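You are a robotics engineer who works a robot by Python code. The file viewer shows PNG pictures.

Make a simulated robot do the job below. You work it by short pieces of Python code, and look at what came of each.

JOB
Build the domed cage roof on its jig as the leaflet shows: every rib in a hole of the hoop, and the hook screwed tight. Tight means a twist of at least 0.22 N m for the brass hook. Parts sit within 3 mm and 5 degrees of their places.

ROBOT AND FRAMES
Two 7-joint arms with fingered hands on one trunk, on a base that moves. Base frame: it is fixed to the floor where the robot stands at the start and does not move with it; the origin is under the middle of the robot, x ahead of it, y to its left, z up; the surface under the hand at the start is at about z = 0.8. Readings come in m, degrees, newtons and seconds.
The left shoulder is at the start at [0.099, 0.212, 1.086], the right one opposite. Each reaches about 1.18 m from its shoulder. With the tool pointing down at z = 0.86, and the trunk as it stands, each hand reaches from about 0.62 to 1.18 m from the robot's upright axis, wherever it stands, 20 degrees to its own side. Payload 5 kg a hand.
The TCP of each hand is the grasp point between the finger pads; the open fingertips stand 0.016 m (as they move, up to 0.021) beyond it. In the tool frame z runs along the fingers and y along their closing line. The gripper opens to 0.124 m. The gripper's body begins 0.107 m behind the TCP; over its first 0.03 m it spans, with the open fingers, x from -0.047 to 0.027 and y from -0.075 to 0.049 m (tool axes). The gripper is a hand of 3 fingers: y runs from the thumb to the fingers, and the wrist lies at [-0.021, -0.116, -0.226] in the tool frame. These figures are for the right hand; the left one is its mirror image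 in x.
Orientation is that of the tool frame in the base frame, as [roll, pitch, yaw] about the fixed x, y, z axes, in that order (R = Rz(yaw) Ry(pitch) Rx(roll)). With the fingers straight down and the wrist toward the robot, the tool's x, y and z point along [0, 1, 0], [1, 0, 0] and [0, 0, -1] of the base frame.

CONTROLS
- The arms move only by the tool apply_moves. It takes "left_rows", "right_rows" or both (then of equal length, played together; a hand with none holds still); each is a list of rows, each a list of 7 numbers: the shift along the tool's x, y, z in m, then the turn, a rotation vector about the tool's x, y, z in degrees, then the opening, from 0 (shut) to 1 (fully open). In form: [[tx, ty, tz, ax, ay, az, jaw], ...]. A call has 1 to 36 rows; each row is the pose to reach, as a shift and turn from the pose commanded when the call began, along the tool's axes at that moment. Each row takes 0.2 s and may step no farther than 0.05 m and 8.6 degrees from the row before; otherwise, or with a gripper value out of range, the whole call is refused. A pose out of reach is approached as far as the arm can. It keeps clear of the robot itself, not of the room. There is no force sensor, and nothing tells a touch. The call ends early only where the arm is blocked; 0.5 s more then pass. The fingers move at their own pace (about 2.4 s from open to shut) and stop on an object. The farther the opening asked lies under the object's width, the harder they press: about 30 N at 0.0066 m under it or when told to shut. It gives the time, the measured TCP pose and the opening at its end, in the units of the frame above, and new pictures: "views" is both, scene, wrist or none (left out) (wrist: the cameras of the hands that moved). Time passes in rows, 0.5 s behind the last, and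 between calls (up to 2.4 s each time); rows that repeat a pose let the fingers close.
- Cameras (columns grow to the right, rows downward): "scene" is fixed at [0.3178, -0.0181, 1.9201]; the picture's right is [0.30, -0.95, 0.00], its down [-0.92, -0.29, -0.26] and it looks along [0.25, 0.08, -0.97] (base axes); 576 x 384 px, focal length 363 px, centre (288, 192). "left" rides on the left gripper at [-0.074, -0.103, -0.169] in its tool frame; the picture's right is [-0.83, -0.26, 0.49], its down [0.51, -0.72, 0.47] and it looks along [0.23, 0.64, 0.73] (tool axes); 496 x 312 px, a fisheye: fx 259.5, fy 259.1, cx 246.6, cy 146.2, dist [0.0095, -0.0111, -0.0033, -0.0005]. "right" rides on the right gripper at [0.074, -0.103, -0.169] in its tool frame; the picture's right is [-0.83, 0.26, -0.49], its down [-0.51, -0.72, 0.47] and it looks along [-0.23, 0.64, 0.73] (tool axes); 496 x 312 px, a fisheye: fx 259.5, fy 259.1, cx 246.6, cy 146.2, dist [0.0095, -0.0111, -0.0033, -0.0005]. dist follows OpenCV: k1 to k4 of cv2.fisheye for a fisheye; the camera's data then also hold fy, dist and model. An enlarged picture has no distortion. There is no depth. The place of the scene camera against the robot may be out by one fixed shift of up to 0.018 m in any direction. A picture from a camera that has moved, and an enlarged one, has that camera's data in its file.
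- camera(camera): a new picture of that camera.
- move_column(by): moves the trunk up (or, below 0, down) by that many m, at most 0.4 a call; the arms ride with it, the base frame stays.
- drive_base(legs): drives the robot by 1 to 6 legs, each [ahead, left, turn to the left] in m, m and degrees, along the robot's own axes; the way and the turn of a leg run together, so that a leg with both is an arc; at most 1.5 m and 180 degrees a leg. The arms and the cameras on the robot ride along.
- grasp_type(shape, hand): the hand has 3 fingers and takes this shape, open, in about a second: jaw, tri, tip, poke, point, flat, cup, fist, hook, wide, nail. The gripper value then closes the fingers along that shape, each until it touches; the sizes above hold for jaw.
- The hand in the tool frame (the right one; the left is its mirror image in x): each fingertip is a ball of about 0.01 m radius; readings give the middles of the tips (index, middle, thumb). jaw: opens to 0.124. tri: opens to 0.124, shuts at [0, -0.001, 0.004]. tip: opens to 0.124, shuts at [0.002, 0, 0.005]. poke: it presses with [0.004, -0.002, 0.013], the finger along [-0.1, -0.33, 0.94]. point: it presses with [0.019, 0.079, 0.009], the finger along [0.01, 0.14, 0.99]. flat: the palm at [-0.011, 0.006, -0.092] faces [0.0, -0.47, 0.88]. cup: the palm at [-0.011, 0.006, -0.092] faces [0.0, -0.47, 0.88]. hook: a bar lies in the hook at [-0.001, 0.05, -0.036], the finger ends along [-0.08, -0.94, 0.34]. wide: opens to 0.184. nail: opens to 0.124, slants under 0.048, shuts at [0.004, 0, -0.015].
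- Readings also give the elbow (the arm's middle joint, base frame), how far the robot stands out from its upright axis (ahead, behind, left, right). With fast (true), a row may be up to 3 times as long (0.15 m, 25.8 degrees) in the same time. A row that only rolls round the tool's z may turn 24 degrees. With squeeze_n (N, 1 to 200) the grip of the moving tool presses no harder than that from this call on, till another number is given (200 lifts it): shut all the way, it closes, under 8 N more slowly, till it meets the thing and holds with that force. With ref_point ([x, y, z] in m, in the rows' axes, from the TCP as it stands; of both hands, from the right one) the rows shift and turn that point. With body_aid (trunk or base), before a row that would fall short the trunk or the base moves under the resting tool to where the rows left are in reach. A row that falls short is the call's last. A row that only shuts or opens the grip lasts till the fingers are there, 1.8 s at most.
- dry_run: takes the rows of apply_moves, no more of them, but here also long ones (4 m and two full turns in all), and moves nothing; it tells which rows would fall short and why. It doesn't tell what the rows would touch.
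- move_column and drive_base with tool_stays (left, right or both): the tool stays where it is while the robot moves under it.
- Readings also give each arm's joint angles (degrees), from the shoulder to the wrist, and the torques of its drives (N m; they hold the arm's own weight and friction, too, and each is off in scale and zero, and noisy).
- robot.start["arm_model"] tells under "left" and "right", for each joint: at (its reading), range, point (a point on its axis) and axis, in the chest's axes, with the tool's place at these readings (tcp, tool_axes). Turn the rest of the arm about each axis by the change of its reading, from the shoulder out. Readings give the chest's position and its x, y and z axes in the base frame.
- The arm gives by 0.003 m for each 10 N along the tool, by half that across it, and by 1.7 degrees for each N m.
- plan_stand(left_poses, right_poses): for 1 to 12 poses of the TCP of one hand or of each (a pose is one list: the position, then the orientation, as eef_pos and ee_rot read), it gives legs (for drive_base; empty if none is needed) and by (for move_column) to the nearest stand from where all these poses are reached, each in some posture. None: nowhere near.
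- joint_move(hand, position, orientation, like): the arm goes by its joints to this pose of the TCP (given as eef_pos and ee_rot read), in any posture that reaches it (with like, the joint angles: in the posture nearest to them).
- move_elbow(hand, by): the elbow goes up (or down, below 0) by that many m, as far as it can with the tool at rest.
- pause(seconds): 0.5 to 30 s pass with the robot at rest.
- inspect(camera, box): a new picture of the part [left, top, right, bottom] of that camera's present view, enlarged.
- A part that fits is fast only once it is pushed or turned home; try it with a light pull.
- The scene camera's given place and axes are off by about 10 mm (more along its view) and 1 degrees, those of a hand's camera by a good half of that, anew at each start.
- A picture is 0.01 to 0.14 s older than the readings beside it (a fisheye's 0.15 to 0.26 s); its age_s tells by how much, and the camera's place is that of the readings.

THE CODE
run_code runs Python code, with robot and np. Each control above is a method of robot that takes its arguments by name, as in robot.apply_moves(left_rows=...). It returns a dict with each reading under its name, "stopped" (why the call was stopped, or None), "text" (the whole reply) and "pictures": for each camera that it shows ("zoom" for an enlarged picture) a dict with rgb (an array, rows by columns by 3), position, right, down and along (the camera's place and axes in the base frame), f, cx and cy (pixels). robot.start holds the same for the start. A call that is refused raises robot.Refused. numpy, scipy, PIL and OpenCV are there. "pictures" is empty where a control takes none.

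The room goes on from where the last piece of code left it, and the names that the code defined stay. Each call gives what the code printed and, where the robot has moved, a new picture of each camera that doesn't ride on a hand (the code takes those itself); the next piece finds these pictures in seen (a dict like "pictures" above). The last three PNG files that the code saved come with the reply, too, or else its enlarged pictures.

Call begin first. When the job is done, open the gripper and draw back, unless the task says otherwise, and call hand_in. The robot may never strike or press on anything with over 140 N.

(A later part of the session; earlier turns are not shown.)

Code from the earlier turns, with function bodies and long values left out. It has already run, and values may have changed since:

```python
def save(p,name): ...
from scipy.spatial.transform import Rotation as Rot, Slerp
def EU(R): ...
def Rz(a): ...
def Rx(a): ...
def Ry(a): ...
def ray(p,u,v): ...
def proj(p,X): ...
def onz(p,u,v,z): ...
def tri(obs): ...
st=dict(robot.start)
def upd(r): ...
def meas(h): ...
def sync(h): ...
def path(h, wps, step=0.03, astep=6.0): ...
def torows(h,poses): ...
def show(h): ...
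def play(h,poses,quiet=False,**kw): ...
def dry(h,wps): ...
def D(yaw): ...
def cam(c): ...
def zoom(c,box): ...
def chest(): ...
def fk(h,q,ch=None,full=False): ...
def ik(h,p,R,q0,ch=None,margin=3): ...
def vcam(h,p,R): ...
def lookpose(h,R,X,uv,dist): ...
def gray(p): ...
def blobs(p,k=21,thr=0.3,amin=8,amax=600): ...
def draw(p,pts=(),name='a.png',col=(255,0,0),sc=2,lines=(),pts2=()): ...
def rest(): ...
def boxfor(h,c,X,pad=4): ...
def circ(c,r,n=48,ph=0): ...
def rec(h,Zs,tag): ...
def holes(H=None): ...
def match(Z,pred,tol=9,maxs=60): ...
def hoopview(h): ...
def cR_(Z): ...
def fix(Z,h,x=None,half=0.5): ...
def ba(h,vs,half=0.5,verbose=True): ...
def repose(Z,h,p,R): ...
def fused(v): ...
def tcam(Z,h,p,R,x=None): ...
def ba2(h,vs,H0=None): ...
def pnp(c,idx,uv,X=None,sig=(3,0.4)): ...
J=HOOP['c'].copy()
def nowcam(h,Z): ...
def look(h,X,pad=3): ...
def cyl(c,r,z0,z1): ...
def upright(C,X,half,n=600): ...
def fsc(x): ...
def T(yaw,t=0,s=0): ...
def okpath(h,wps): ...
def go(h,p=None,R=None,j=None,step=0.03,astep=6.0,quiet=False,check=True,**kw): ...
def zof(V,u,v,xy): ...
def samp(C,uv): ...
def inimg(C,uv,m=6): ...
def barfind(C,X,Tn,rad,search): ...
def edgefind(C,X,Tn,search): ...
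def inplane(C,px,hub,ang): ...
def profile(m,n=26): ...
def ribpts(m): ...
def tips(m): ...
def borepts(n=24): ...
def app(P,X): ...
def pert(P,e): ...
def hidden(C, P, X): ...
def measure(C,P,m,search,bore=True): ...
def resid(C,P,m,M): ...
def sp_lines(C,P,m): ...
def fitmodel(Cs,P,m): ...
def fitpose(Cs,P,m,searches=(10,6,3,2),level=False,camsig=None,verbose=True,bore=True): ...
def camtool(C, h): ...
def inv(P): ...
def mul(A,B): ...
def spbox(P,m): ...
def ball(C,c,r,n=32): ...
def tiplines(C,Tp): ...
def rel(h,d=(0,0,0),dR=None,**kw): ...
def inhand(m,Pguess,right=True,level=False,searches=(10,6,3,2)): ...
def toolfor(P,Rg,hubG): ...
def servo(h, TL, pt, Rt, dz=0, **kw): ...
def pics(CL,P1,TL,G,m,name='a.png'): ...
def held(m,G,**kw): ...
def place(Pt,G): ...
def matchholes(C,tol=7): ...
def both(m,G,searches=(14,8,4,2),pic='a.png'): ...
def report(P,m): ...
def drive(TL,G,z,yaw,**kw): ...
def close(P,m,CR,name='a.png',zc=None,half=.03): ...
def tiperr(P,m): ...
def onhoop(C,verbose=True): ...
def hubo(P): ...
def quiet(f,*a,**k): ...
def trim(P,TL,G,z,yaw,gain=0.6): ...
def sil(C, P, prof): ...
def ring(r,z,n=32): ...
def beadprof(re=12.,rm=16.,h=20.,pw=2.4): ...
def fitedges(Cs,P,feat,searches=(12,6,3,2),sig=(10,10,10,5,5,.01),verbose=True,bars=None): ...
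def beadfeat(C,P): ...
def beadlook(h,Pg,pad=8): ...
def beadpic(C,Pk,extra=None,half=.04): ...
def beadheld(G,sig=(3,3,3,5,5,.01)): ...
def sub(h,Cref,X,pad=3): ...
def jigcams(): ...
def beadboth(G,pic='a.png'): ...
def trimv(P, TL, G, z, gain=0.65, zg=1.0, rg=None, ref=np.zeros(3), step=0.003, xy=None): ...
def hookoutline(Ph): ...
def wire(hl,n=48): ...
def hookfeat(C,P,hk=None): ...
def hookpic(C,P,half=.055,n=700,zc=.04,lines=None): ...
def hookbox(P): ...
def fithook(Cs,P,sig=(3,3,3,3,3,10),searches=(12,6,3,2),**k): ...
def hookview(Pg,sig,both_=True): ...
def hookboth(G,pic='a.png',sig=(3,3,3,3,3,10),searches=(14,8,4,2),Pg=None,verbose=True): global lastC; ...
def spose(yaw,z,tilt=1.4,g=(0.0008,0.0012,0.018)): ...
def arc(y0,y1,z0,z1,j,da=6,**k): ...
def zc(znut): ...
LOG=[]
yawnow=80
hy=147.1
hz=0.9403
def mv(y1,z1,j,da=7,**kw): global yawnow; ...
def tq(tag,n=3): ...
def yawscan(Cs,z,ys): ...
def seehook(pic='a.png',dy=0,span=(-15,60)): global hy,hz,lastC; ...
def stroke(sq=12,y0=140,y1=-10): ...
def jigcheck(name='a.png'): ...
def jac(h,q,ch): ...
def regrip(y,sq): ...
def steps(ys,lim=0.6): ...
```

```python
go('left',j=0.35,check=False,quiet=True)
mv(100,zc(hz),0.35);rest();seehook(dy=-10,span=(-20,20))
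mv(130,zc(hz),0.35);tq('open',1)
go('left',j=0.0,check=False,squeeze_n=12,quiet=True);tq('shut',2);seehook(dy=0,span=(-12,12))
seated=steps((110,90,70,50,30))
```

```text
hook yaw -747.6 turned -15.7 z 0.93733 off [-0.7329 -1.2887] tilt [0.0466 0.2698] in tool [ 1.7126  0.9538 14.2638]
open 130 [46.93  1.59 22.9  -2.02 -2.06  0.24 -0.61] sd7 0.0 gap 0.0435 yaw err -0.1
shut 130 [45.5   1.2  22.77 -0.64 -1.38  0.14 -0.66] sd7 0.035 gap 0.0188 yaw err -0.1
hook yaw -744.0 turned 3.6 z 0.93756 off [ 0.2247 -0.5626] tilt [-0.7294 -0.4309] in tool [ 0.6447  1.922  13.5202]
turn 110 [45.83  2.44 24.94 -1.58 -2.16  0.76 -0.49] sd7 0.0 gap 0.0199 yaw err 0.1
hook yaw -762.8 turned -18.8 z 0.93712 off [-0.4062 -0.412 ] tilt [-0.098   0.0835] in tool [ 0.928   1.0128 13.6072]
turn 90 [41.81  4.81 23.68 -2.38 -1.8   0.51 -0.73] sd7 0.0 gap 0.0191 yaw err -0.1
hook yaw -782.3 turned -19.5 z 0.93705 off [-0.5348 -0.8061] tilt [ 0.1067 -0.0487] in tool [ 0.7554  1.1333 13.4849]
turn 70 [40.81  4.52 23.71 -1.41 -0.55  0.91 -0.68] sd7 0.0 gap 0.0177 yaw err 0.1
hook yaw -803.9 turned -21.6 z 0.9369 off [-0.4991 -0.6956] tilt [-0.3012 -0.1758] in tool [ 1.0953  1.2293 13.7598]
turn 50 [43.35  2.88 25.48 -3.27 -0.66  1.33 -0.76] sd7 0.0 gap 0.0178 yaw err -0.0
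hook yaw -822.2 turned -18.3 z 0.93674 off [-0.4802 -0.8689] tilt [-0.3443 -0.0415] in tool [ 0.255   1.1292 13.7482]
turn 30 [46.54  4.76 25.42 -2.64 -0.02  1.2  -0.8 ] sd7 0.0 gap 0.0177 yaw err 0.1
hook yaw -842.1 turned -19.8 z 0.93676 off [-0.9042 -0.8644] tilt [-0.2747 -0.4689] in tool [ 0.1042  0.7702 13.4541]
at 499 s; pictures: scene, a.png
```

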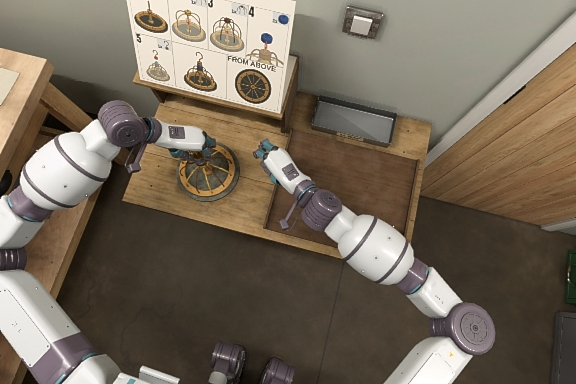

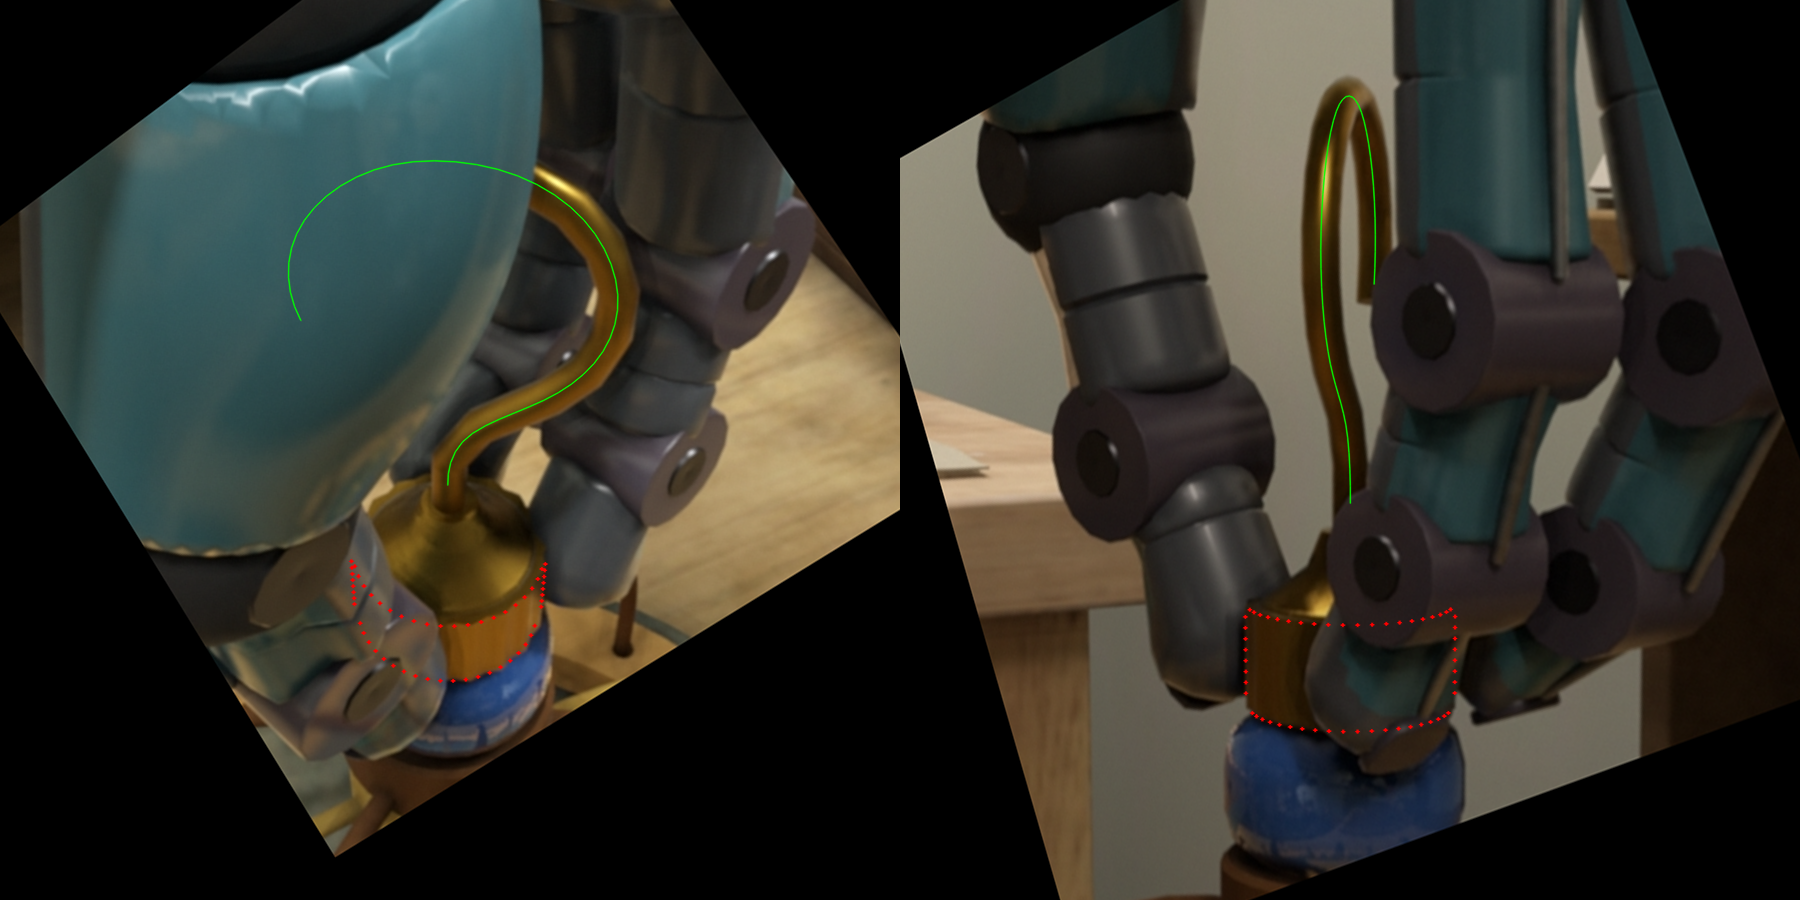

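```python
seated=steps((10,-10))
if not seated:
    regrip(140,12);seehook(dy=0,span=(-12,12))
    seated=steps((120,100,80,60,40))
```

```text
turn 10 [48.31  7.24 25.17 -3.02  0.26  0.93 -0.95] sd7 0.0 gap 0.0198 yaw err -0.0
hook yaw -866.4 turned -24.4 z 0.93679 off [-1.0729 -0.7985] tilt [ 0.3577 -0.4553] in tool [ 0.0432  1.0567 13.2559]
turn -10 [53.94  2.08 24.94 -2.22  0.57  1.43 -1.02] sd7 0.0 gap 0.0193 yaw err -0.1
hook yaw -882.5 turned -16.1 z 0.93684 off [-1.0971 -0.893 ] tilt [-0.1741  0.4495] in tool [-0.3505  1.6321 13.1694]
open 140 [47.84  0.67 22.84 -1.88 -1.99  0.1  -0.63] sd7 0.0 gap 0.0429 yaw err 0.1
shut 140 [47.98  1.53 23.12 -1.96 -1.92 -0.12 -0.64] sd7 0.025 gap 0.0205 yaw err 0.0
hook yaw -882.3 turned 0.3 z 0.93592 off [-0.5419 -0.1724] tilt [-0.1657  0.0759] in tool [ 1.6443  2.6841 15.2785]
turn 120 [43.03  0.97 21.91 -1.75 -1.78  0.38 -0.62] sd7 0.0 gap 0.0193 yaw err 0.3
hook yaw -895.0 turned -12.7 z 0.93662 off [-0.3067 -0.1491] tilt [0.0347 0.4615] in tool [ 1.3567  1.7368 14.2239]
turn 100 [43.75  0.81 25.6  -2.76 -2.42  1.15 -0.5 ] sd7 0.0 gap 0.02 yaw err 0.1
hook yaw -914.0 turned -18.9 z 0.93661 off [-0.8426 -0.839 ] tilt [0.3529 0.3595] in tool [ 1.5645  1.2991 13.829 ]
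turn 80 [42.1   2.4  25.28 -3.51 -1.9   1.34 -0.63] sd7 0.0 gap 0.0194 yaw err 0.0
hook yaw -932.6 turned -18.7 z 0.93646 off [-0.45    0.0851] tilt [ 0.0169 -0.0834] in tool [ 1.3633  1.8245 14.7475]
turn 60 [40.68  3.11 24.6  -3.32 -1.17  1.37 -0.67] sd7 0.0 gap 0.0201 yaw err 0.2
Traceback (most recent call last):
  File "code86", line 15, in seehook
    CLj,CRj=quiet(jigcams);TL=camtool(CLj,'left');X=np.vstack([hookbox((np.array([J[0],J[1],hz]),np.eye(3))),cyl(J,.02,.93,.945)])
            ~~~~~^^^^^^^^^
  File "code57", line 4, in quiet
    with contextlib.redirect_stdout(io.StringIO()): return f(*a,**k)
                                                           ~^^^^^^^^
  File "code66", line 12, in jigcams
    return onhoop(look('left',XJ,pad=2)),onhoop(look('right',XJ,pad=2))
                                         ~~~~~~^^^^^^^^^^^^^^^^^^^^^^^^
  File "code54", line 14, in onhoop
    d=np.linalg.norm(pred[:,None]-b[None,:,:2],axis=2);k=d.argmin(1);ra=b[k,2]/ex
                                  ~^^^^^^^^^^^
IndexError: too many indices for array: array is 1-dimensional, but 2 were indexed
at 521 s; pictures: scene, a.png
```

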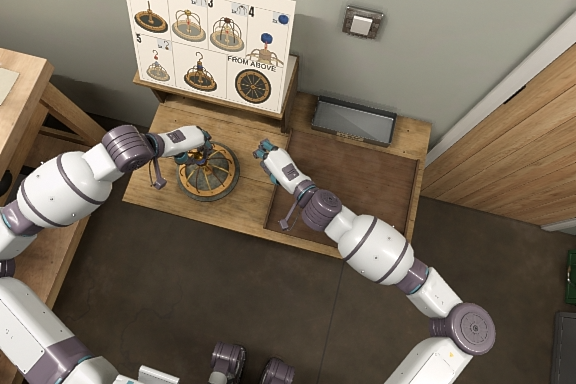

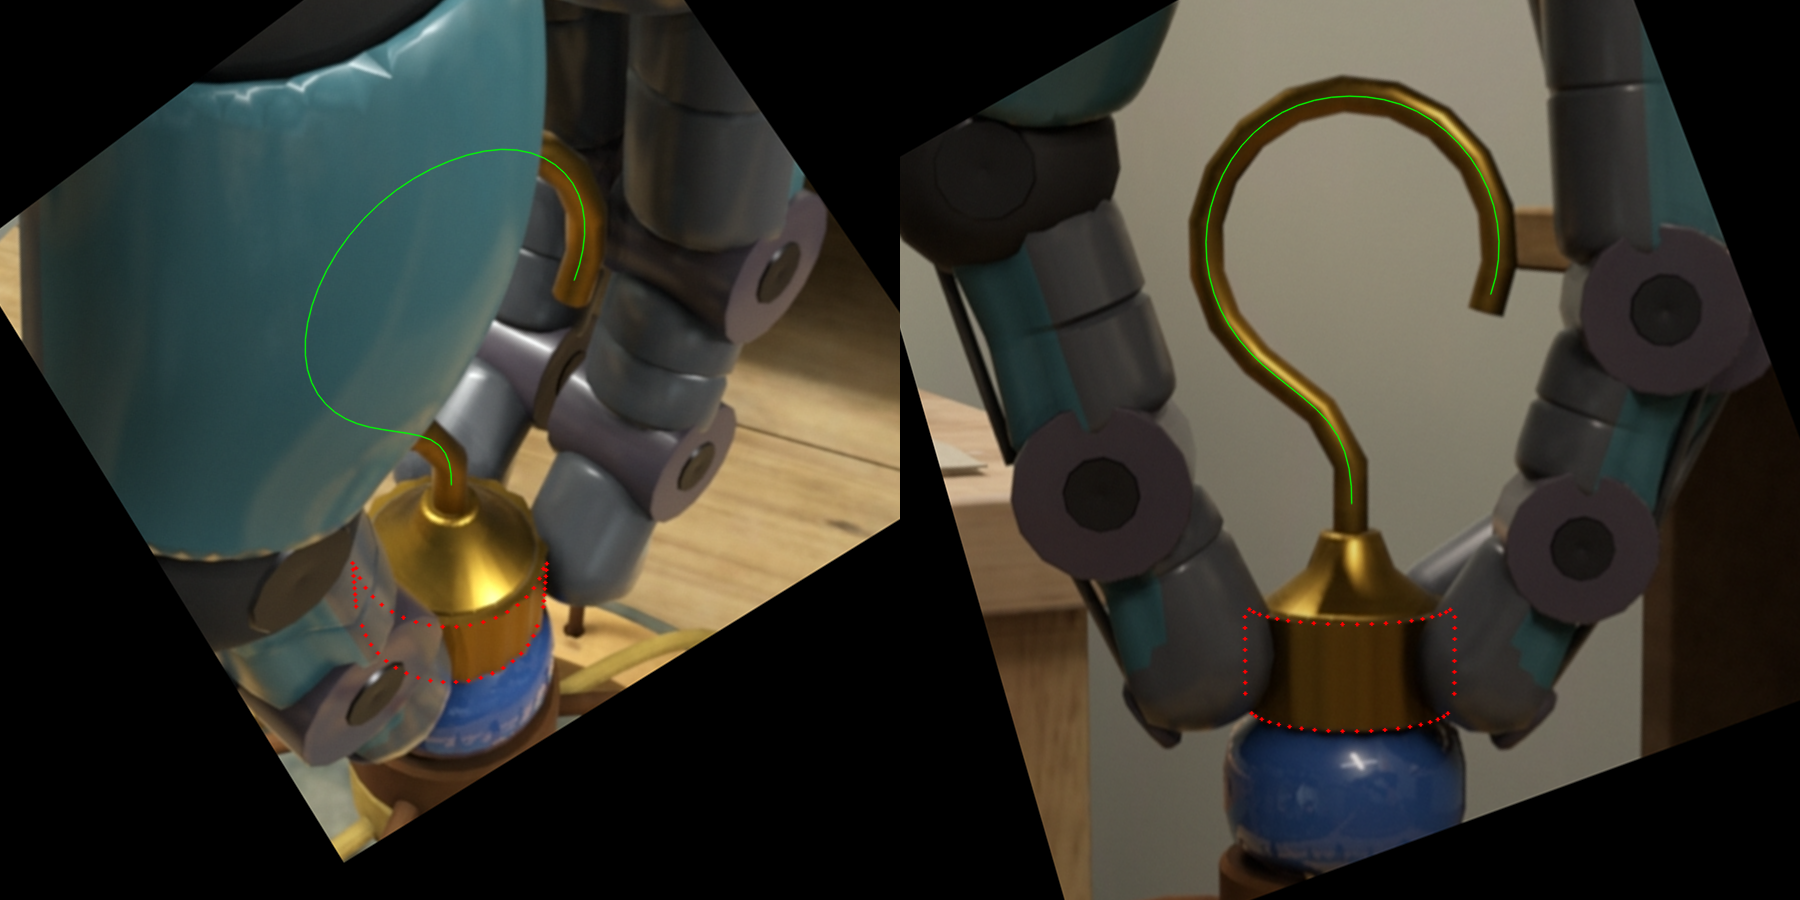

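```python
_blobs=blobs
def blobs(*a,**k):
    b=_blobs(*a,**k);return b if len(b) else np.array([[-999.,-999,1,1,1]])
seehook(dy=-15,span=(-12,15))
seated=steps((40,20,0))
```

```text
hook yaw -951.7 turned -19.1 z 0.93642 off [-0.5945 -0.5808] tilt [-0.4251  0.3933] in tool [ 0.3979  1.1082 14.3735]
turn 40 [44.16  4.21 24.98 -2.92 -0.34  1.48 -0.72] sd7 0.0 gap 0.0191 yaw err 0.0
hook yaw -972.9 turned -21.2 z 0.93632 off [-0.8961 -0.142 ] tilt [-0.2323  0.4623] in tool [ 0.5591  1.4769 14.6267]
turn 20 [46.77  4.78 24.26 -1.81  0.42  1.04 -0.77] sd7 0.0 gap 0.0184 yaw err 0.2
hook yaw -992.4 turned -19.6 z 0.936 off [-0.8758  0.0779] tilt [-0.0154  0.2178] in tool [ 0.5679  2.332  15.3125]
turn 0 [49.6   2.23 22.83 -0.73  0.81  1.22 -0.82] sd7 0.0 gap 0.0188 yaw err 0.2
hook yaw -1006.0 turned -13.6 z 0.93588 off [-0.251  -0.0656] tilt [-0.9423 -0.2576] in tool [ 0.2908  2.1046 15.1215]
at 526 s; pictures: scene, a.png
```

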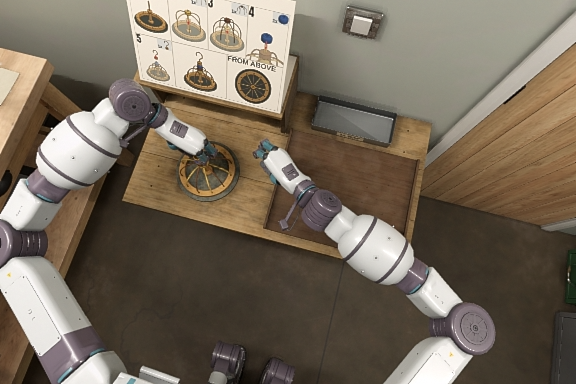

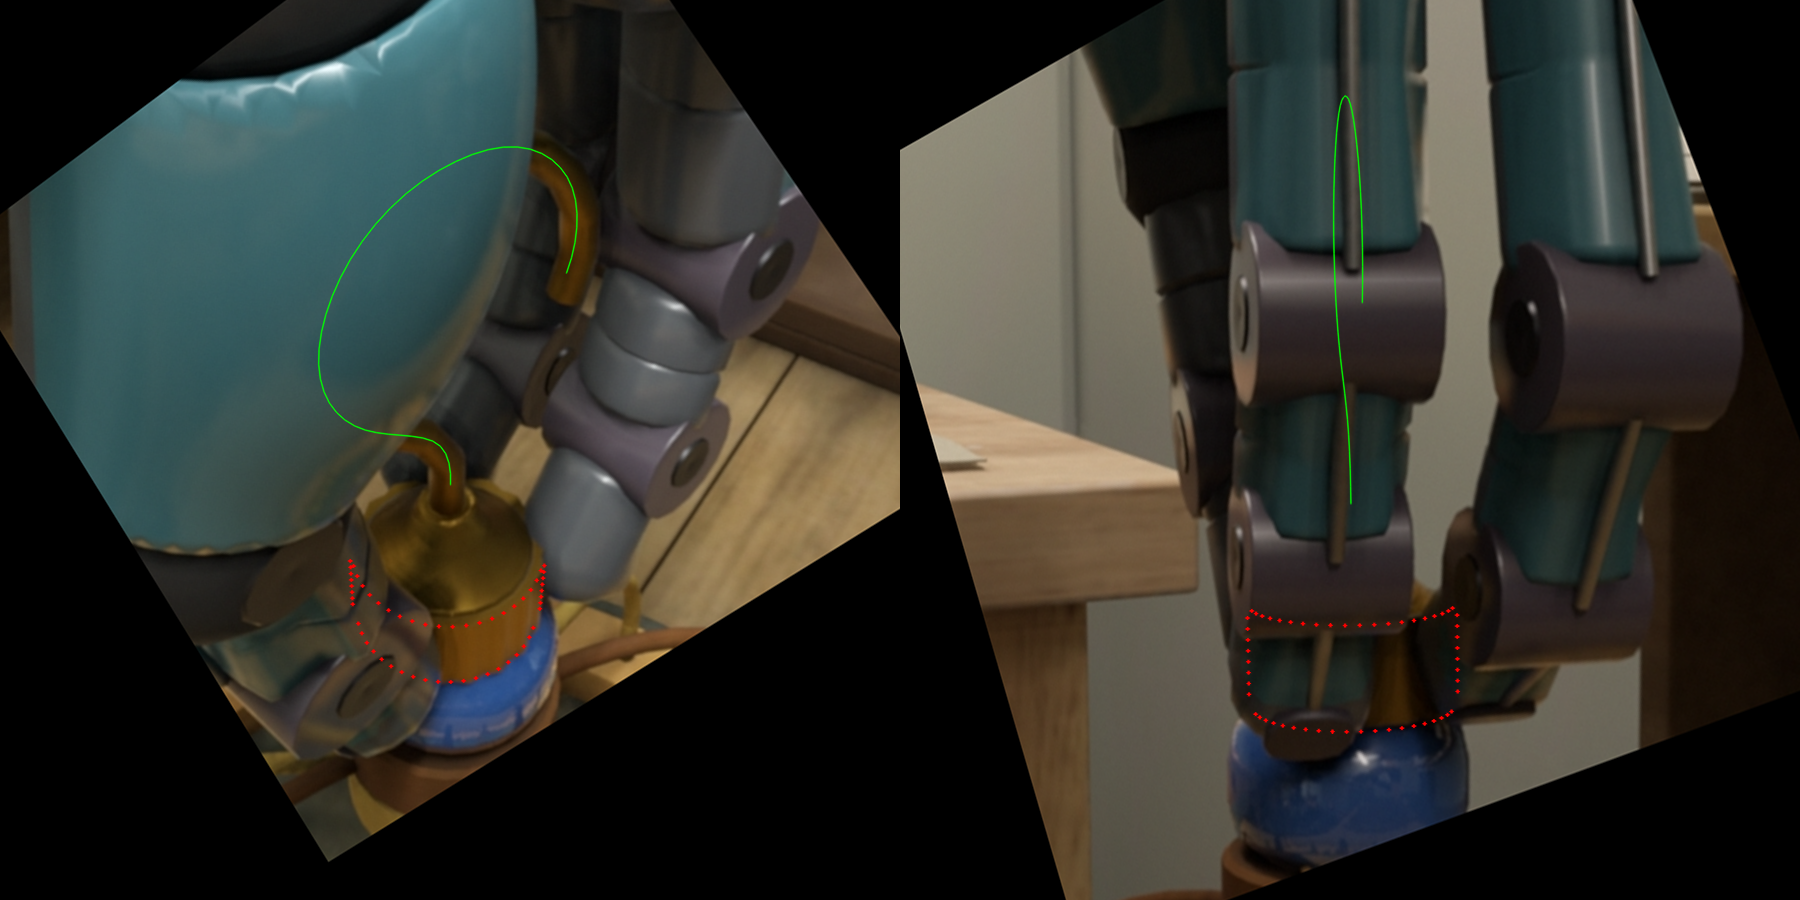

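```python
go('left',j=0.35,check=False,quiet=True)
mv(80,zc(hz),0.35);rest();seehook(dy=-4,span=(-12,12))
Z=sub('right',lastC[1],cyl(J,.024,.905,.96));V=upright(Z,[J[0],J[1],.935],.025,700);save(V,'b.png')
mv(110,zc(hz),0.35);tq('open',1)
go('left',j=0.0,check=False,squeeze_n=12,quiet=True);tq('shut',2);seehook(dy=0,span=(-12,12))
seated=steps((95,80,65,50),lim=0.45)
```

```text
hook yaw -1011.6 turned -5.6 z 0.93625 off [-0.6511  0.0063] tilt [-0.2564 -0.1089] in tool [ 1.2233  0.517  13.4205]
open 110 [44.08  2.32 23.2  -2.01 -1.8   0.54 -0.65] sd7 0.0 gap 0.0435 yaw err 0.2
shut 110 [43.58  2.87 23.86 -0.98 -1.56  0.42 -0.61] sd7 0.04 gap 0.0198 yaw err 0.1
hook yaw -1011.6 turned 0.1 z 0.93648 off [-0.3402 -0.0541] tilt [-0.3945 -0.1096] in tool [ 0.6398  1.6609 13.2319]
turn 95 [42.2   3.07 23.98 -2.01 -2.01  0.7  -0.68] sd7 0.0 gap 0.0182 yaw err 0.0
hook yaw -1019.6 turned -8.1 z 0.93645 off [-0.8275 -0.4694] tilt [-0.0692 -0.0333] in tool [ 0.9217  0.7972 13.4657]
turn 80 [43.23  6.34 25.79 -4.42 -2.32  0.88 -0.77] sd7 0.0 gap 0.0189 yaw err 0.1
hook yaw -1027.9 turned -8.3 z 0.93608 off [-0.4208 -0.7948] tilt [-0.2767 -0.1237] in tool [ 0.236   0.8132 13.7934]
turn 65 [42.27  4.49 25.07 -3.9  -1.49  1.26 -0.79] sd7 0.0 gap 0.0187 yaw err 0.1
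hook yaw -1042.7 turned -14.8 z 0.93608 off [-0.0738 -1.0307] tilt [-0.7062  0.1116] in tool [ 0.2165  1.254  13.3543]
turn 50 [43.34  4.11 26.04 -2.88 -0.56  1.59 -0.74] sd7 0.0 gap 0.0183 yaw err -0.0
hook yaw -1058.4 turned -15.7 z 0.93598 off [-0.6607 -0.9566] tilt [-0.2434 -0.0046] in tool [ 0.0224  0.6519 13.4941]
at 543 s; pictures: scene, b.png, a.png
```

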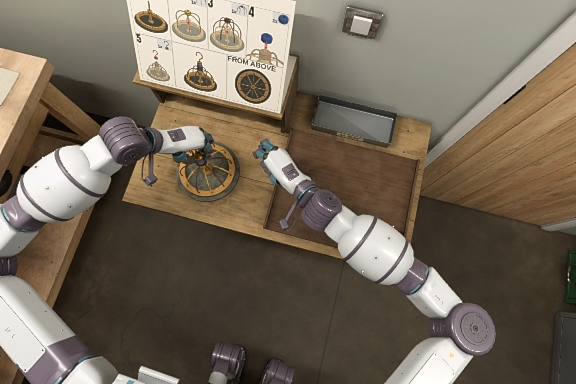

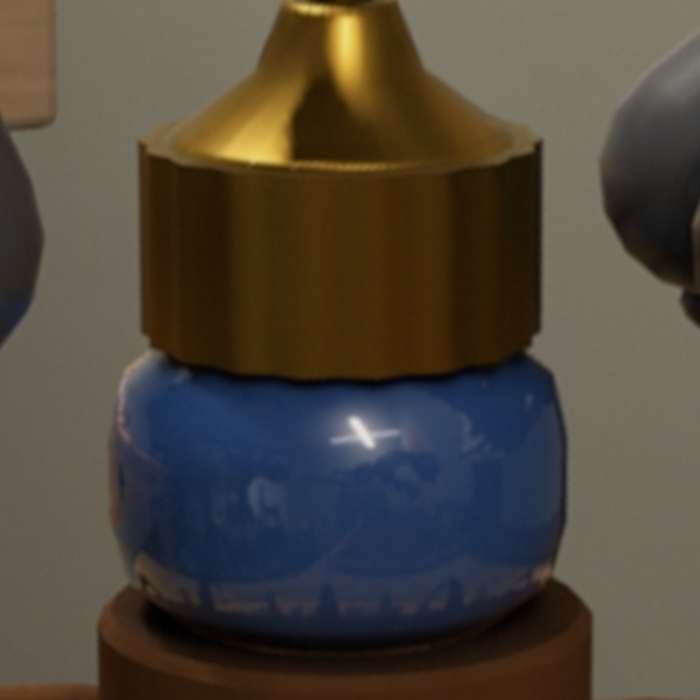

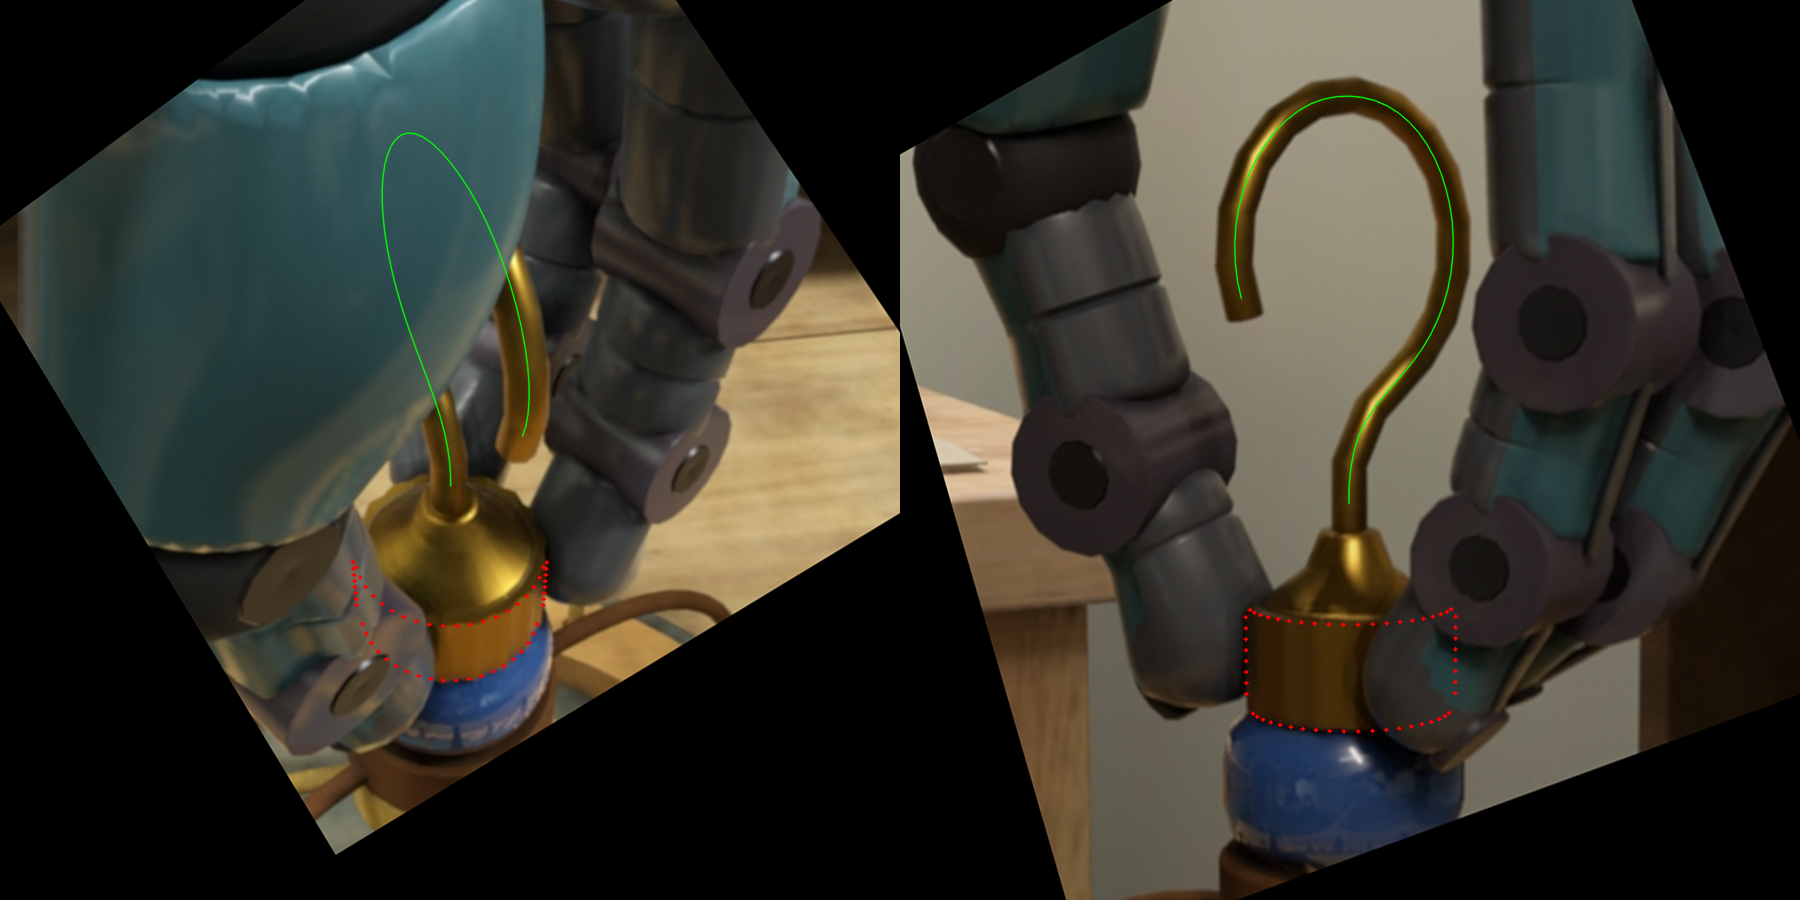

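```python
seated=steps((35,20),lim=0.3)
go('left',j=0.35,check=False,quiet=True)
mv(110,zc(hz),0.35);tq('open',1);seehook(dy=0,span=(-20,20))
go('left',j=0.0,check=False,squeeze_n=12,quiet=True);tq('shut',2);seehook(dy=0,span=(-12,12))
seated=steps((95,80,65,50),lim=0.3)
```

```text
turn 35 [45.61  5.13 26.09 -2.98 -0.27  1.35 -0.83] sd7 0.0 gap 0.0189 yaw err -0.2
hook yaw -1070.6 turned -12.2 z 0.93593 off [-1.1185 -1.4629] tilt [-0.1857 -0.4365] in tool [ 0.5424  1.7382 15.5412]
turn 20 [48.37  5.55 25.49 -2.41  0.2   1.19 -0.84] sd7 0.0 gap 0.02 yaw err -0.1
hook yaw -1084.6 turned -14.0 z 0.93591 off [-1.165  0.285] tilt [ 0.5619 -0.8099] in tool [-0.1408  0.7785 14.1291]
open 110 [44.07  1.58 23.27 -1.5  -1.79  0.49 -0.69] sd7 0.0 gap 0.0449 yaw err 0.0
hook yaw -1083.7 turned 0.9 z 0.93595 off [-0.9128 -1.3359] tilt [0.3487 0.4524] in tool [ 0.6433  1.5878 13.2627]
shut 110 [43.1   2.21 22.84 -0.83 -1.21  0.42 -0.62] sd7 0.02 gap 0.0186 yaw err 0.0
hook yaw -1084.1 turned -0.5 z 0.93616 off [-0.6061 -0.4715] tilt [-0.1546 -0.0545] in tool [ 1.4808  1.4299 13.2936]
turn 95 [44.04  2.05 26.2  -1.72 -1.88  1.12 -0.58] sd7 0.0 gap 0.0181 yaw err 0.1
hook yaw -1094.8 turned -10.7 z 0.936 off [-1.0245 -0.9169] tilt [0.4262 0.3653] in tool [ 1.0816  0.901  13.8036]
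turn 80 [43.13  3.28 26.02 -2.72 -1.41  1.01 -0.6 ] sd7 0.0 gap 0.0199 yaw err 0.4
hook yaw -1108.7 turned -13.9 z 0.93587 off [-0.4533  0.0482] tilt [ 0.1448 -0.0369] in tool [ 0.8989  1.4696 13.9121]
turn 65 [41.99  3.76 24.53 -2.27 -0.67  0.98 -0.73] sd7 0.0 gap 0.0199 yaw err 0.5
hook yaw -1124.3 turned -15.6 z 0.93586 off [-0.2586 -0.9044] tilt [-0.387   0.4104] in tool [ 0.3071  1.3817 13.2348]
turn 50 [43.1   3.05 25.03 -2.05 -0.08  1.23 -0.74] sd7 0.0 gap 0.0188 yaw err 0.0
hook yaw -1140.0 turned -15.7 z 0.93589 off [-0.7357 -0.7167] tilt [-0.1188  0.1325] in tool [ 0.6295  0.2762 13.291 ]
at 561 s; pictures: scene, a.png
```

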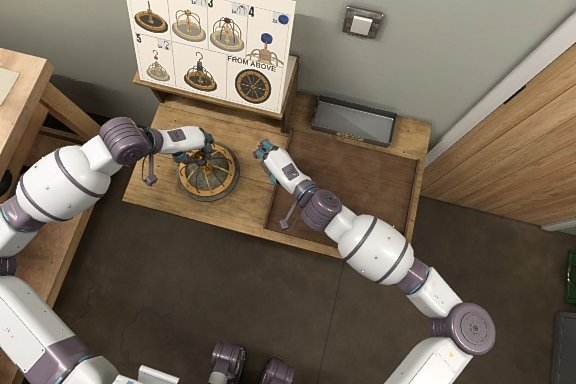

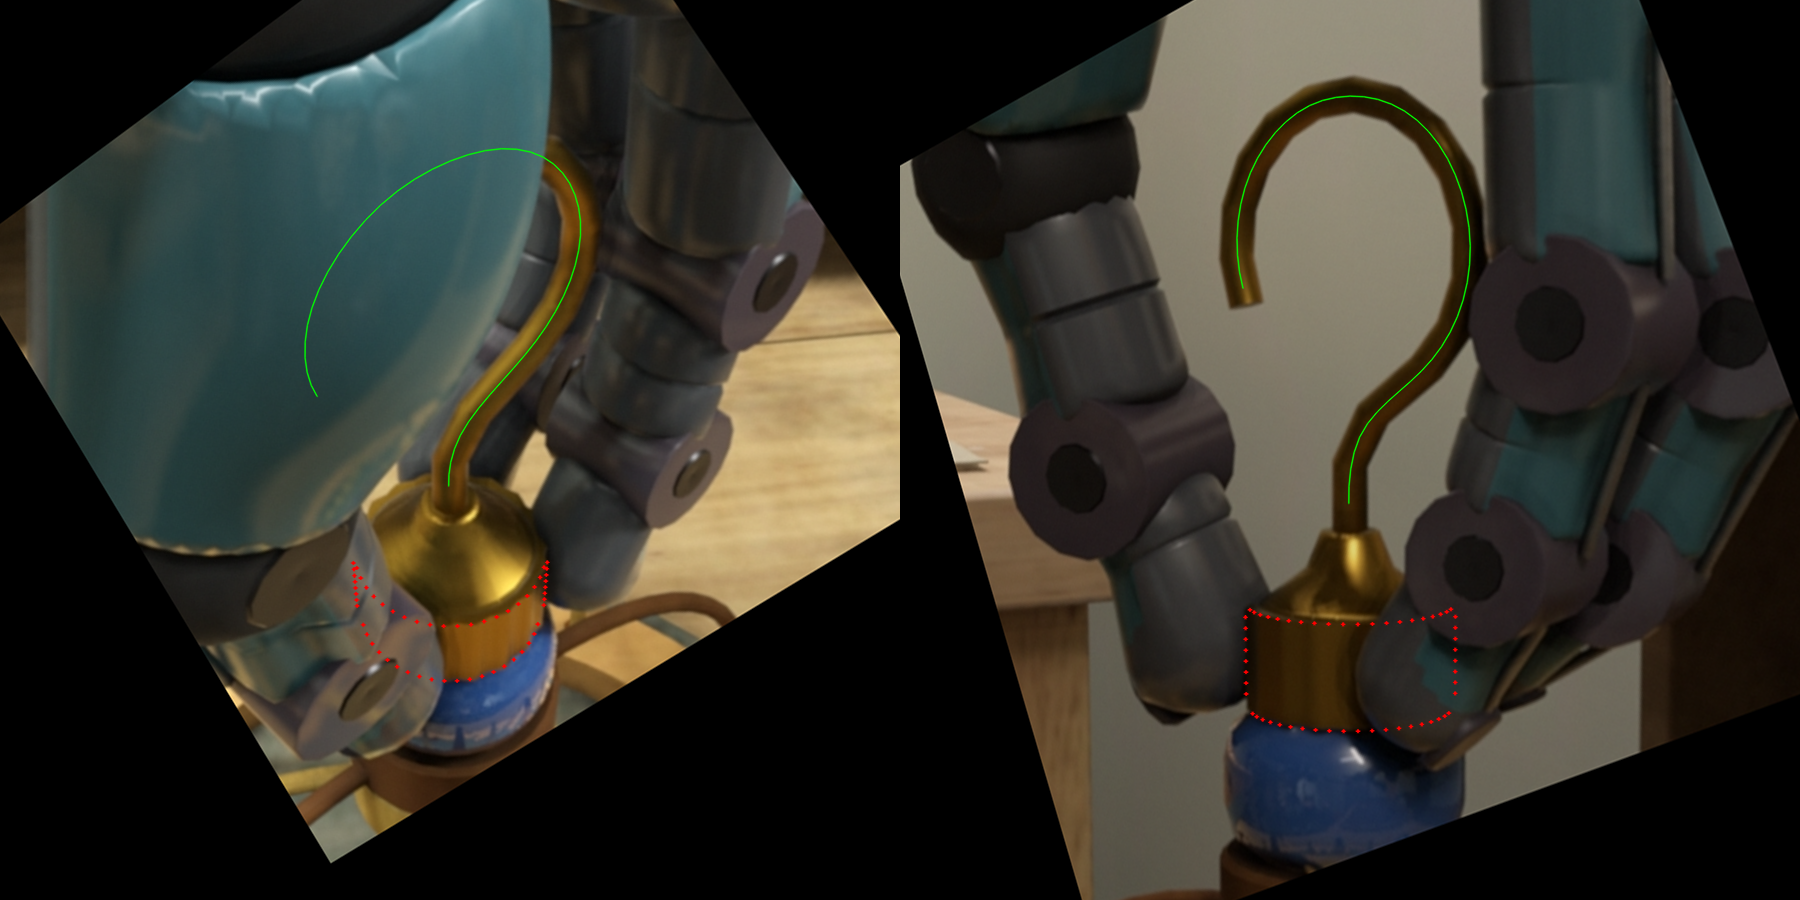

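```python
seated=steps((35,20),lim=0.3)
go('left',j=0.35,check=False,quiet=True)
mv(105,zc(hz),0.35);tq('open',1);seehook(dy=0,span=(-20,20))
go('left',j=0.0,check=False,squeeze_n=12,quiet=True);tq('shut',2);seehook(dy=0,span=(-12,12))
seated=steps((90,75,60,45),lim=0.3)
```

```text
turn 35 [45.14  3.31 25.54 -2.84 -0.09  1.5  -0.97] sd7 0.0 gap 0.0189 yaw err -0.1
hook yaw -1152.4 turned -12.4 z 0.9358 off [-0.669  -0.6567] tilt [-0.0379  0.1802] in tool [ 0.4676  0.4343 13.5345]
turn 20 [47.93  3.39 24.89 -2.21  0.28  1.15 -0.91] sd7 0.0 gap 0.018 yaw err 0.2
hook yaw -1163.2 turned -10.8 z 0.93589 off [-0.918  -0.8008] tilt [ 0.1687 -0.6396] in tool [-0.2059  0.2048 13.1797]
open 105 [43.44  1.19 23.44 -2.01 -1.76  0.61 -0.67] sd7 0.0 gap 0.0419 yaw err -0.1
hook yaw -1164.3 turned -1.1 z 0.93586 off [-0.7426 -0.6238] tilt [0.2375 0.1921] in tool [ 1.7131  1.0098 13.4734]
shut 105 [43.35  2.12 23.64 -2.46 -2.02  0.45 -0.62] sd7 0.035 gap 0.0172 yaw err -0.1
hook yaw -1163.9 turned 0.4 z 0.93577 off [-0.7114 -0.5433] tilt [ 0.1276 -0.1095] in tool [ 2.1019  1.1067 13.4702]
turn 90 [43.79  3.8  26.12 -4.31 -3.19  0.53 -0.8 ] sd7 0.0 gap 0.0185 yaw err 0.1
hook yaw -1164.4 turned -0.5 z 0.9359 off [-0.3959 -0.7385] tilt [-0.3394 -0.0451] in tool [ 2.5848  1.1623 14.7574]
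[[-0.0131, 0.0152, 0.0056], [0.0126, 0.018, 0.0043], [-0.0026, -0.0208, 0.0034]]
at 574 s; pictures: scene, a.png
```

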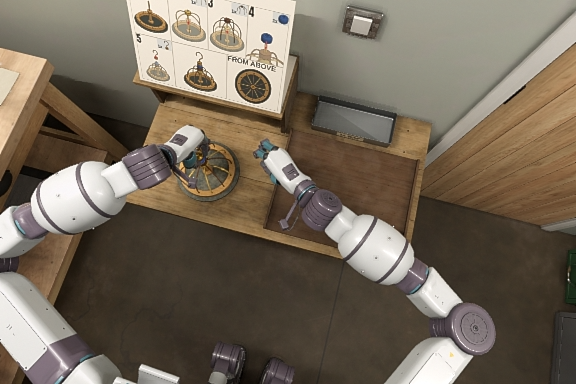

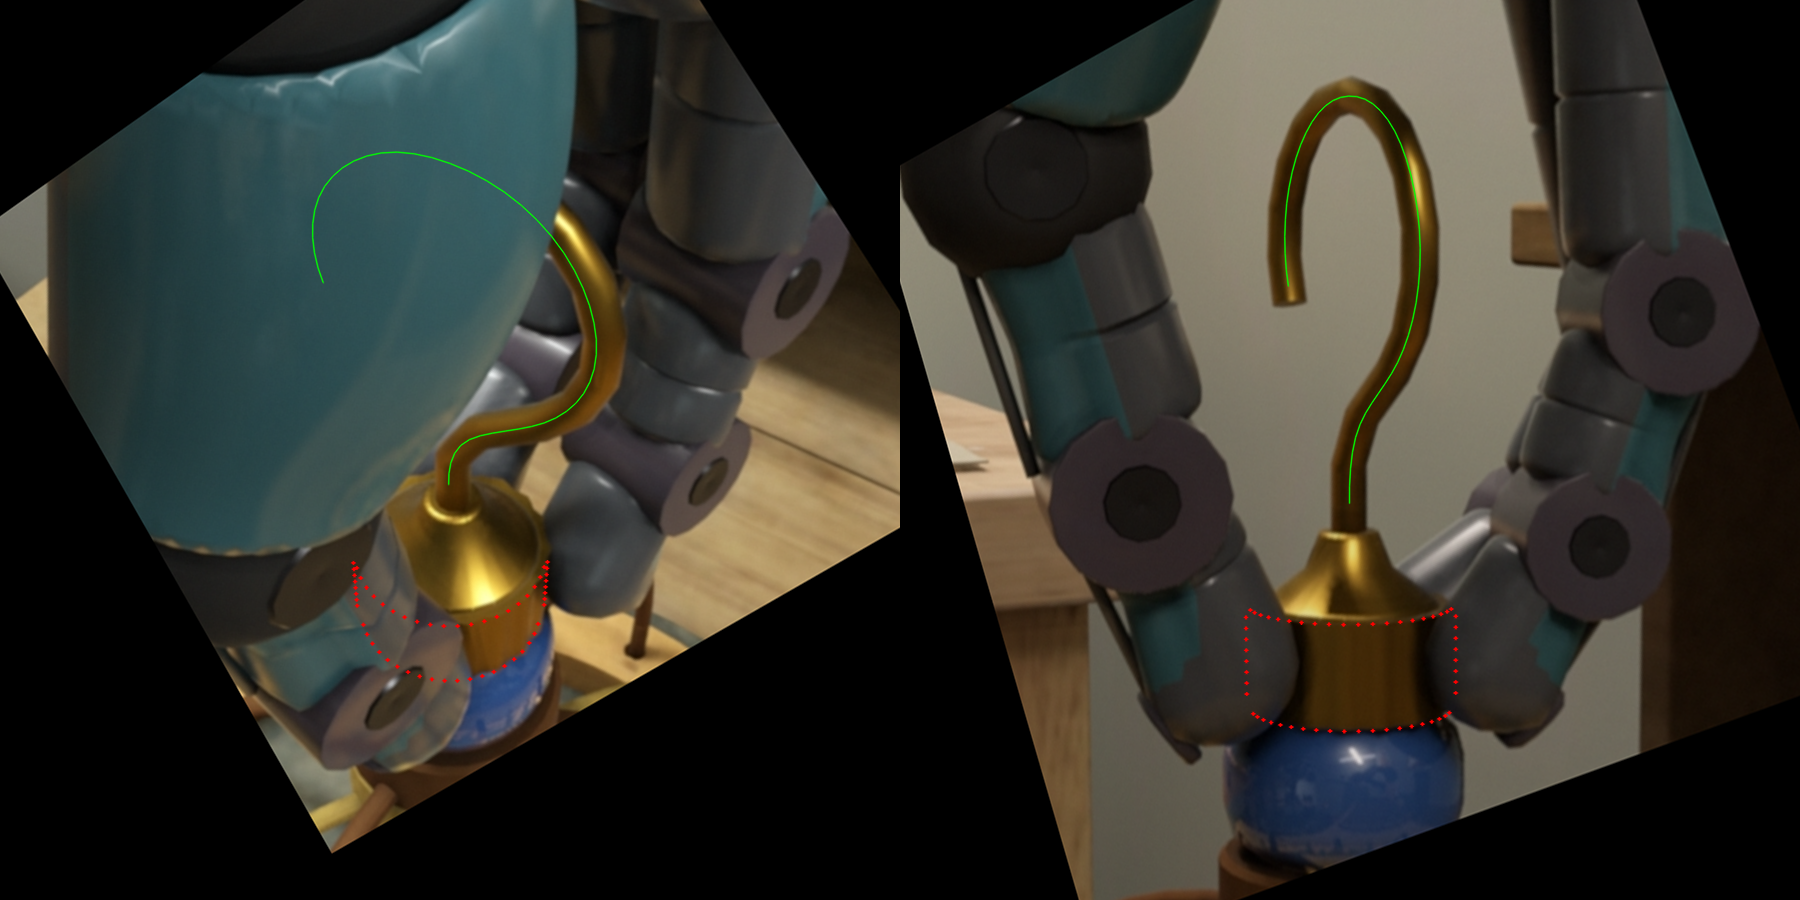

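```python
def feats(q,ch):
    h='left';P0,R0,pts=fk(h,q,ch,True);Jm=jac(h,q,ch);ax=Jm[3:].T;g=np.array([0,0,9.81]);cols=[]
    def col(p,last): return np.array([ax[i]@np.cross(p-pts[i],g) if i<=last else 0 for i in range(7)])
    cols+=[col(pts[3],2),col((pts[3]+pts[5])/2,3),col(pts[5],5),col(P0,6)]
    for k in range(3): cols.append(col(P0+R0[:,k]*.1,6)-col(P0,6))
    return np.c_[np.array(cols).T,np.eye(7)],Jm
FE=[feats(l[3],l[6]) for l in LOG];nfit=len(LOG)-3
SIG=np.array([1.2,1.2,1.0,0.7,0.2,0.12,0.04])
def Sof(Jm,sF=3,sM=0.04,sMz=0.03): return np.diag(SIG**2)+Jm.T@np.diag([sF**2]*3+[sM**2]*2+[sMz**2])@Jm
A=[];b=[]
for l,(F,Jm) in list(zip(LOG,FE))[:nfit]:
    op=l[0].startswith('open');W=np.linalg.inv(np.linalg.cholesky(Sof(Jm,0.01,0.001,0.001) if op else Sof(Jm)));A.append(W@F);b.append(W@l[2])
A=np.vstack(A+[np.diag([.2]*7+[.3,.3,.3,.5,2,2,2])]);b=np.r_[np.concatenate(b),np.zeros(14)]
th=np.linalg.lstsq(A,b,rcond=None)[0];print(th,'chi',np.sqrt(np.mean((A@th-b)**2)))
def wrench(t,F,Jm):
    Pm=np.diag([5.**2]*3+[.08**2]*2+[2.**2]);K=Pm@Jm@np.linalg.inv(Jm.T@Pm@Jm+np.diag(SIG**2));w=K@(t-F@th);return w,np.sqrt((Pm-K@Jm.T@Pm)[5,5])
for l,(F,Jm) in zip(LOG,FE):
    w,s=wrench(l[2],F,Jm);print(l[0],l[1],np.round(w[:3],1),'twist cw %.2f'%-w[5],end=' | ')
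print(s)
```

```text
[ 4.5005  2.8038  1.4449  1.6294 -0.1452 -0.4623  0.3457  6.7817  0.7533  1.1557 -1.0243 -0.4895 -0.2693 -0.9418] chi 0.7119783977356232
open ccw 160 [ 0.8 -0.6 -1.4] twist cw 0.02 | shut 160 [ 0.7 -0.6 -0.9] twist cw 0.05 | run 80 [2.2 2.  2.4] twist cw -0.08 | run -20 [ 5.7 -1.1  0.1] twist cw 0.04 | run -20 [3.1 2.6 1.7] twist cw -0.04 | run -10 [ 6.1  1.  -1. ] twist cw 0.03 | run -10 [ 3.3 -0.6 -0.8] twist cw -0.02 | run -10 [4.2 0.9 1.9] twist cw -0.00 | open 115 [-0.  -0.2  0.1] twist cw 0.06 | shut 115 [-0.9 -0.5  0.4] twist cw 0.01 | turn 100 [ 0.6  0.3 -0.2] twist cw -0.03 | turn 85 [-2.7  0.7 -1.1] twist cw 0.04 | turn 70 [ 0.9  3.4 -0.2] twist cw -0.03 | turn 55 [-0.9  3.9  2.3] twist cw 0.05 | open 125 [ 0.2  0.1 -0.1] twist cw 0.03 | shut 125 [ 0.8  0.5 -0.2] twist cw -0.05 | turn 105 [ 0.5 -0.5 -0.3] twist cw -0.15 | turn 85 [ 1.4  1.2 -0. ] twist cw -0.08 | turn 65 [0.2 3.1 2.2] twist cw -0.06 | turn 45 [-0.9 -0.9  0.2] twist cw 0.03 | open 130 [ 0.7 -0.2 -0.3] twist cw -0.00 | shut 130 [-1.7 -1.6 -1. ] twist cw -0.04 | turn 110 [ 0.4 -0.3  2.8] twist cw -0.12 | turn 90 [ 0.3  2.4 -0.1] twist cw -0.02 | turn 70 [-0.9  0.5 -0.9] twist cw 0.00 | turn 50 [2.1 2.  0.7] twist cw 0.00 | turn 30 [2.4 2.1 1.4] twist cw 0.05 | turn 10 [3.8 2.8 1.3] twist cw 0.13 | turn -10 [ 7.  -0.3  1.9] twist cw 0.11 | open 140 [ 0.8 -0.5 -0.7] twist cw 0.02 | shut 140 [ 0.  -0.1 -0.4] twist cw -0.01 | turn 120 [ 0.7 -0.3 -2.6] twist cw -0.02 | turn 100 [2.5 0.4 2.4] twist cw -0.08 | turn 80 [2.9 1.7 1.2] twist cw -0.06 | turn 60 [ 3.3  1.5 -1.5] twist cw -0.12 | turn 40 [ 3.   1.3 -0. ] twist cw -0.05 | turn 20 [ 2.5  0.4 -0.3] twist cw 0.04 | turn 0 [ 4.  -2.2 -1.6] twist cw 0.02 | open 110 [ 0.2  0.2 -0.1] twist cw 0.01 | shut 110 [-1.5 -0.3  0.6] twist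 cw -0.07 | turn 95 [1.1 1.5 0.1] twist cw -0.01 | turn 80 [2.7 4.5 2. ] twist cw -0.04 | turn 65 [2.8 3.1 0.5] twist cw -0.01 | turn 50 [2.6 1.4 1.2] twist cw 0.01 | turn 35 [2.8 2.4 1.4] twist cw 0.05 | turn 20 [3.3 1.7 1.5] twist cw 0.07 | open 110 [-0.4  0.2  0.3] twist cw 0.04 | shut 110 [-2.  -0.9 -0.6] twist cw -0.07 | turn 95 [0.4 0.2 3.3] twist cw -0.03 | turn 80 [-0.2  1.7  2.8] twist cw -0.12 | turn 65 [-0.4  1.5  0.4] twist cw 0.02 | turn 50 [0.4 0.7 0.7] twist cw 0.09 | turn 35 [3.5 1.1 0.6] twist cw 0.26 | turn 20 [3.2 0.9 0.6] twist cw 0.18 | open 105 [0.  0.3 0.1] twist cw 0.02 | shut 105 [0.5 1.2 0.2] twist cw -0.07 | turn 90 [3.1 5.4 3. ] twist cw -0.01 | 0.06830588895399958
at 574 s; pictures: none, as the robot has not moved
```

```python
def twist(n=2,tag='turn'):
    quiet(tq,tag,n);l=LOG[-1];F,Jm=feats(l[3],l[6]);w,s=wrench(l[2],F,Jm)
    print(tag,yawnow,'tau',np.round(l[2][4:],2),'F',np.round(w[:3],1),'twist cw %.2f'%-w[5],'gap',st['left_finger_gap'],st['left_fingertips']);return -w[5]
def tsteps(ys,stop=0.55):
    for y in ys:
        d=y-yawnow;mv(y,zc(hz),0.0,da=2.5);t=twist();seehook(dy=d*.3,span=(d*.8-3,-d*.3+3))
        if t>stop: break
tsteps((80,70,60))
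```

```text
turn 80 tau [-2.9   0.48 -1.06] F [3.2 7.  1.6] twist cw 0.17 gap 0.0179 [[-0.0121, 0.0145, 0.0051], [0.0126, 0.018, 0.0043], [-0.0025, -0.0202, 0.0022]]
hook yaw -1170.4 turned -6.0 z 0.93582 off [-0.7028 -0.6087] tilt [ 0.0523 -0.0184] in tool [ 3.0751  1.2946 13.712 ]
turn 70 tau [-3.05  1.12 -0.9 ] F [6.1 7.  1.9] twist cw -0.06 gap 0.0176 [[-0.0118, 0.0145, 0.0048], [0.0126, 0.0181, 0.0051], [0.0025, -0.0207, 0.0027]]
hook yaw -1176.5 turned -6.2 z 0.93574 off [-0.5697 -0.5052] tilt [-0.242  -0.0964] in tool [ 2.0793  1.3037 14.338 ]
turn 60 tau [-0.72  1.51 -0.67] F [ 2.9 -0.3 -1.9] twist cw -0.01 gap 0.017 [[-0.0121, 0.0152, 0.0051], [0.0131, 0.0172, 0.003], [0.0001, -0.0203, 0.0033]]
hook yaw -1176.7 turned -0.1 z 0.93575 off [-0.4688 -0.5302] tilt [-0.3236 -0.2634] in tool [ 0.7433  0.8315 14.2892]
at 580 s; pictures: scene, a.png
```

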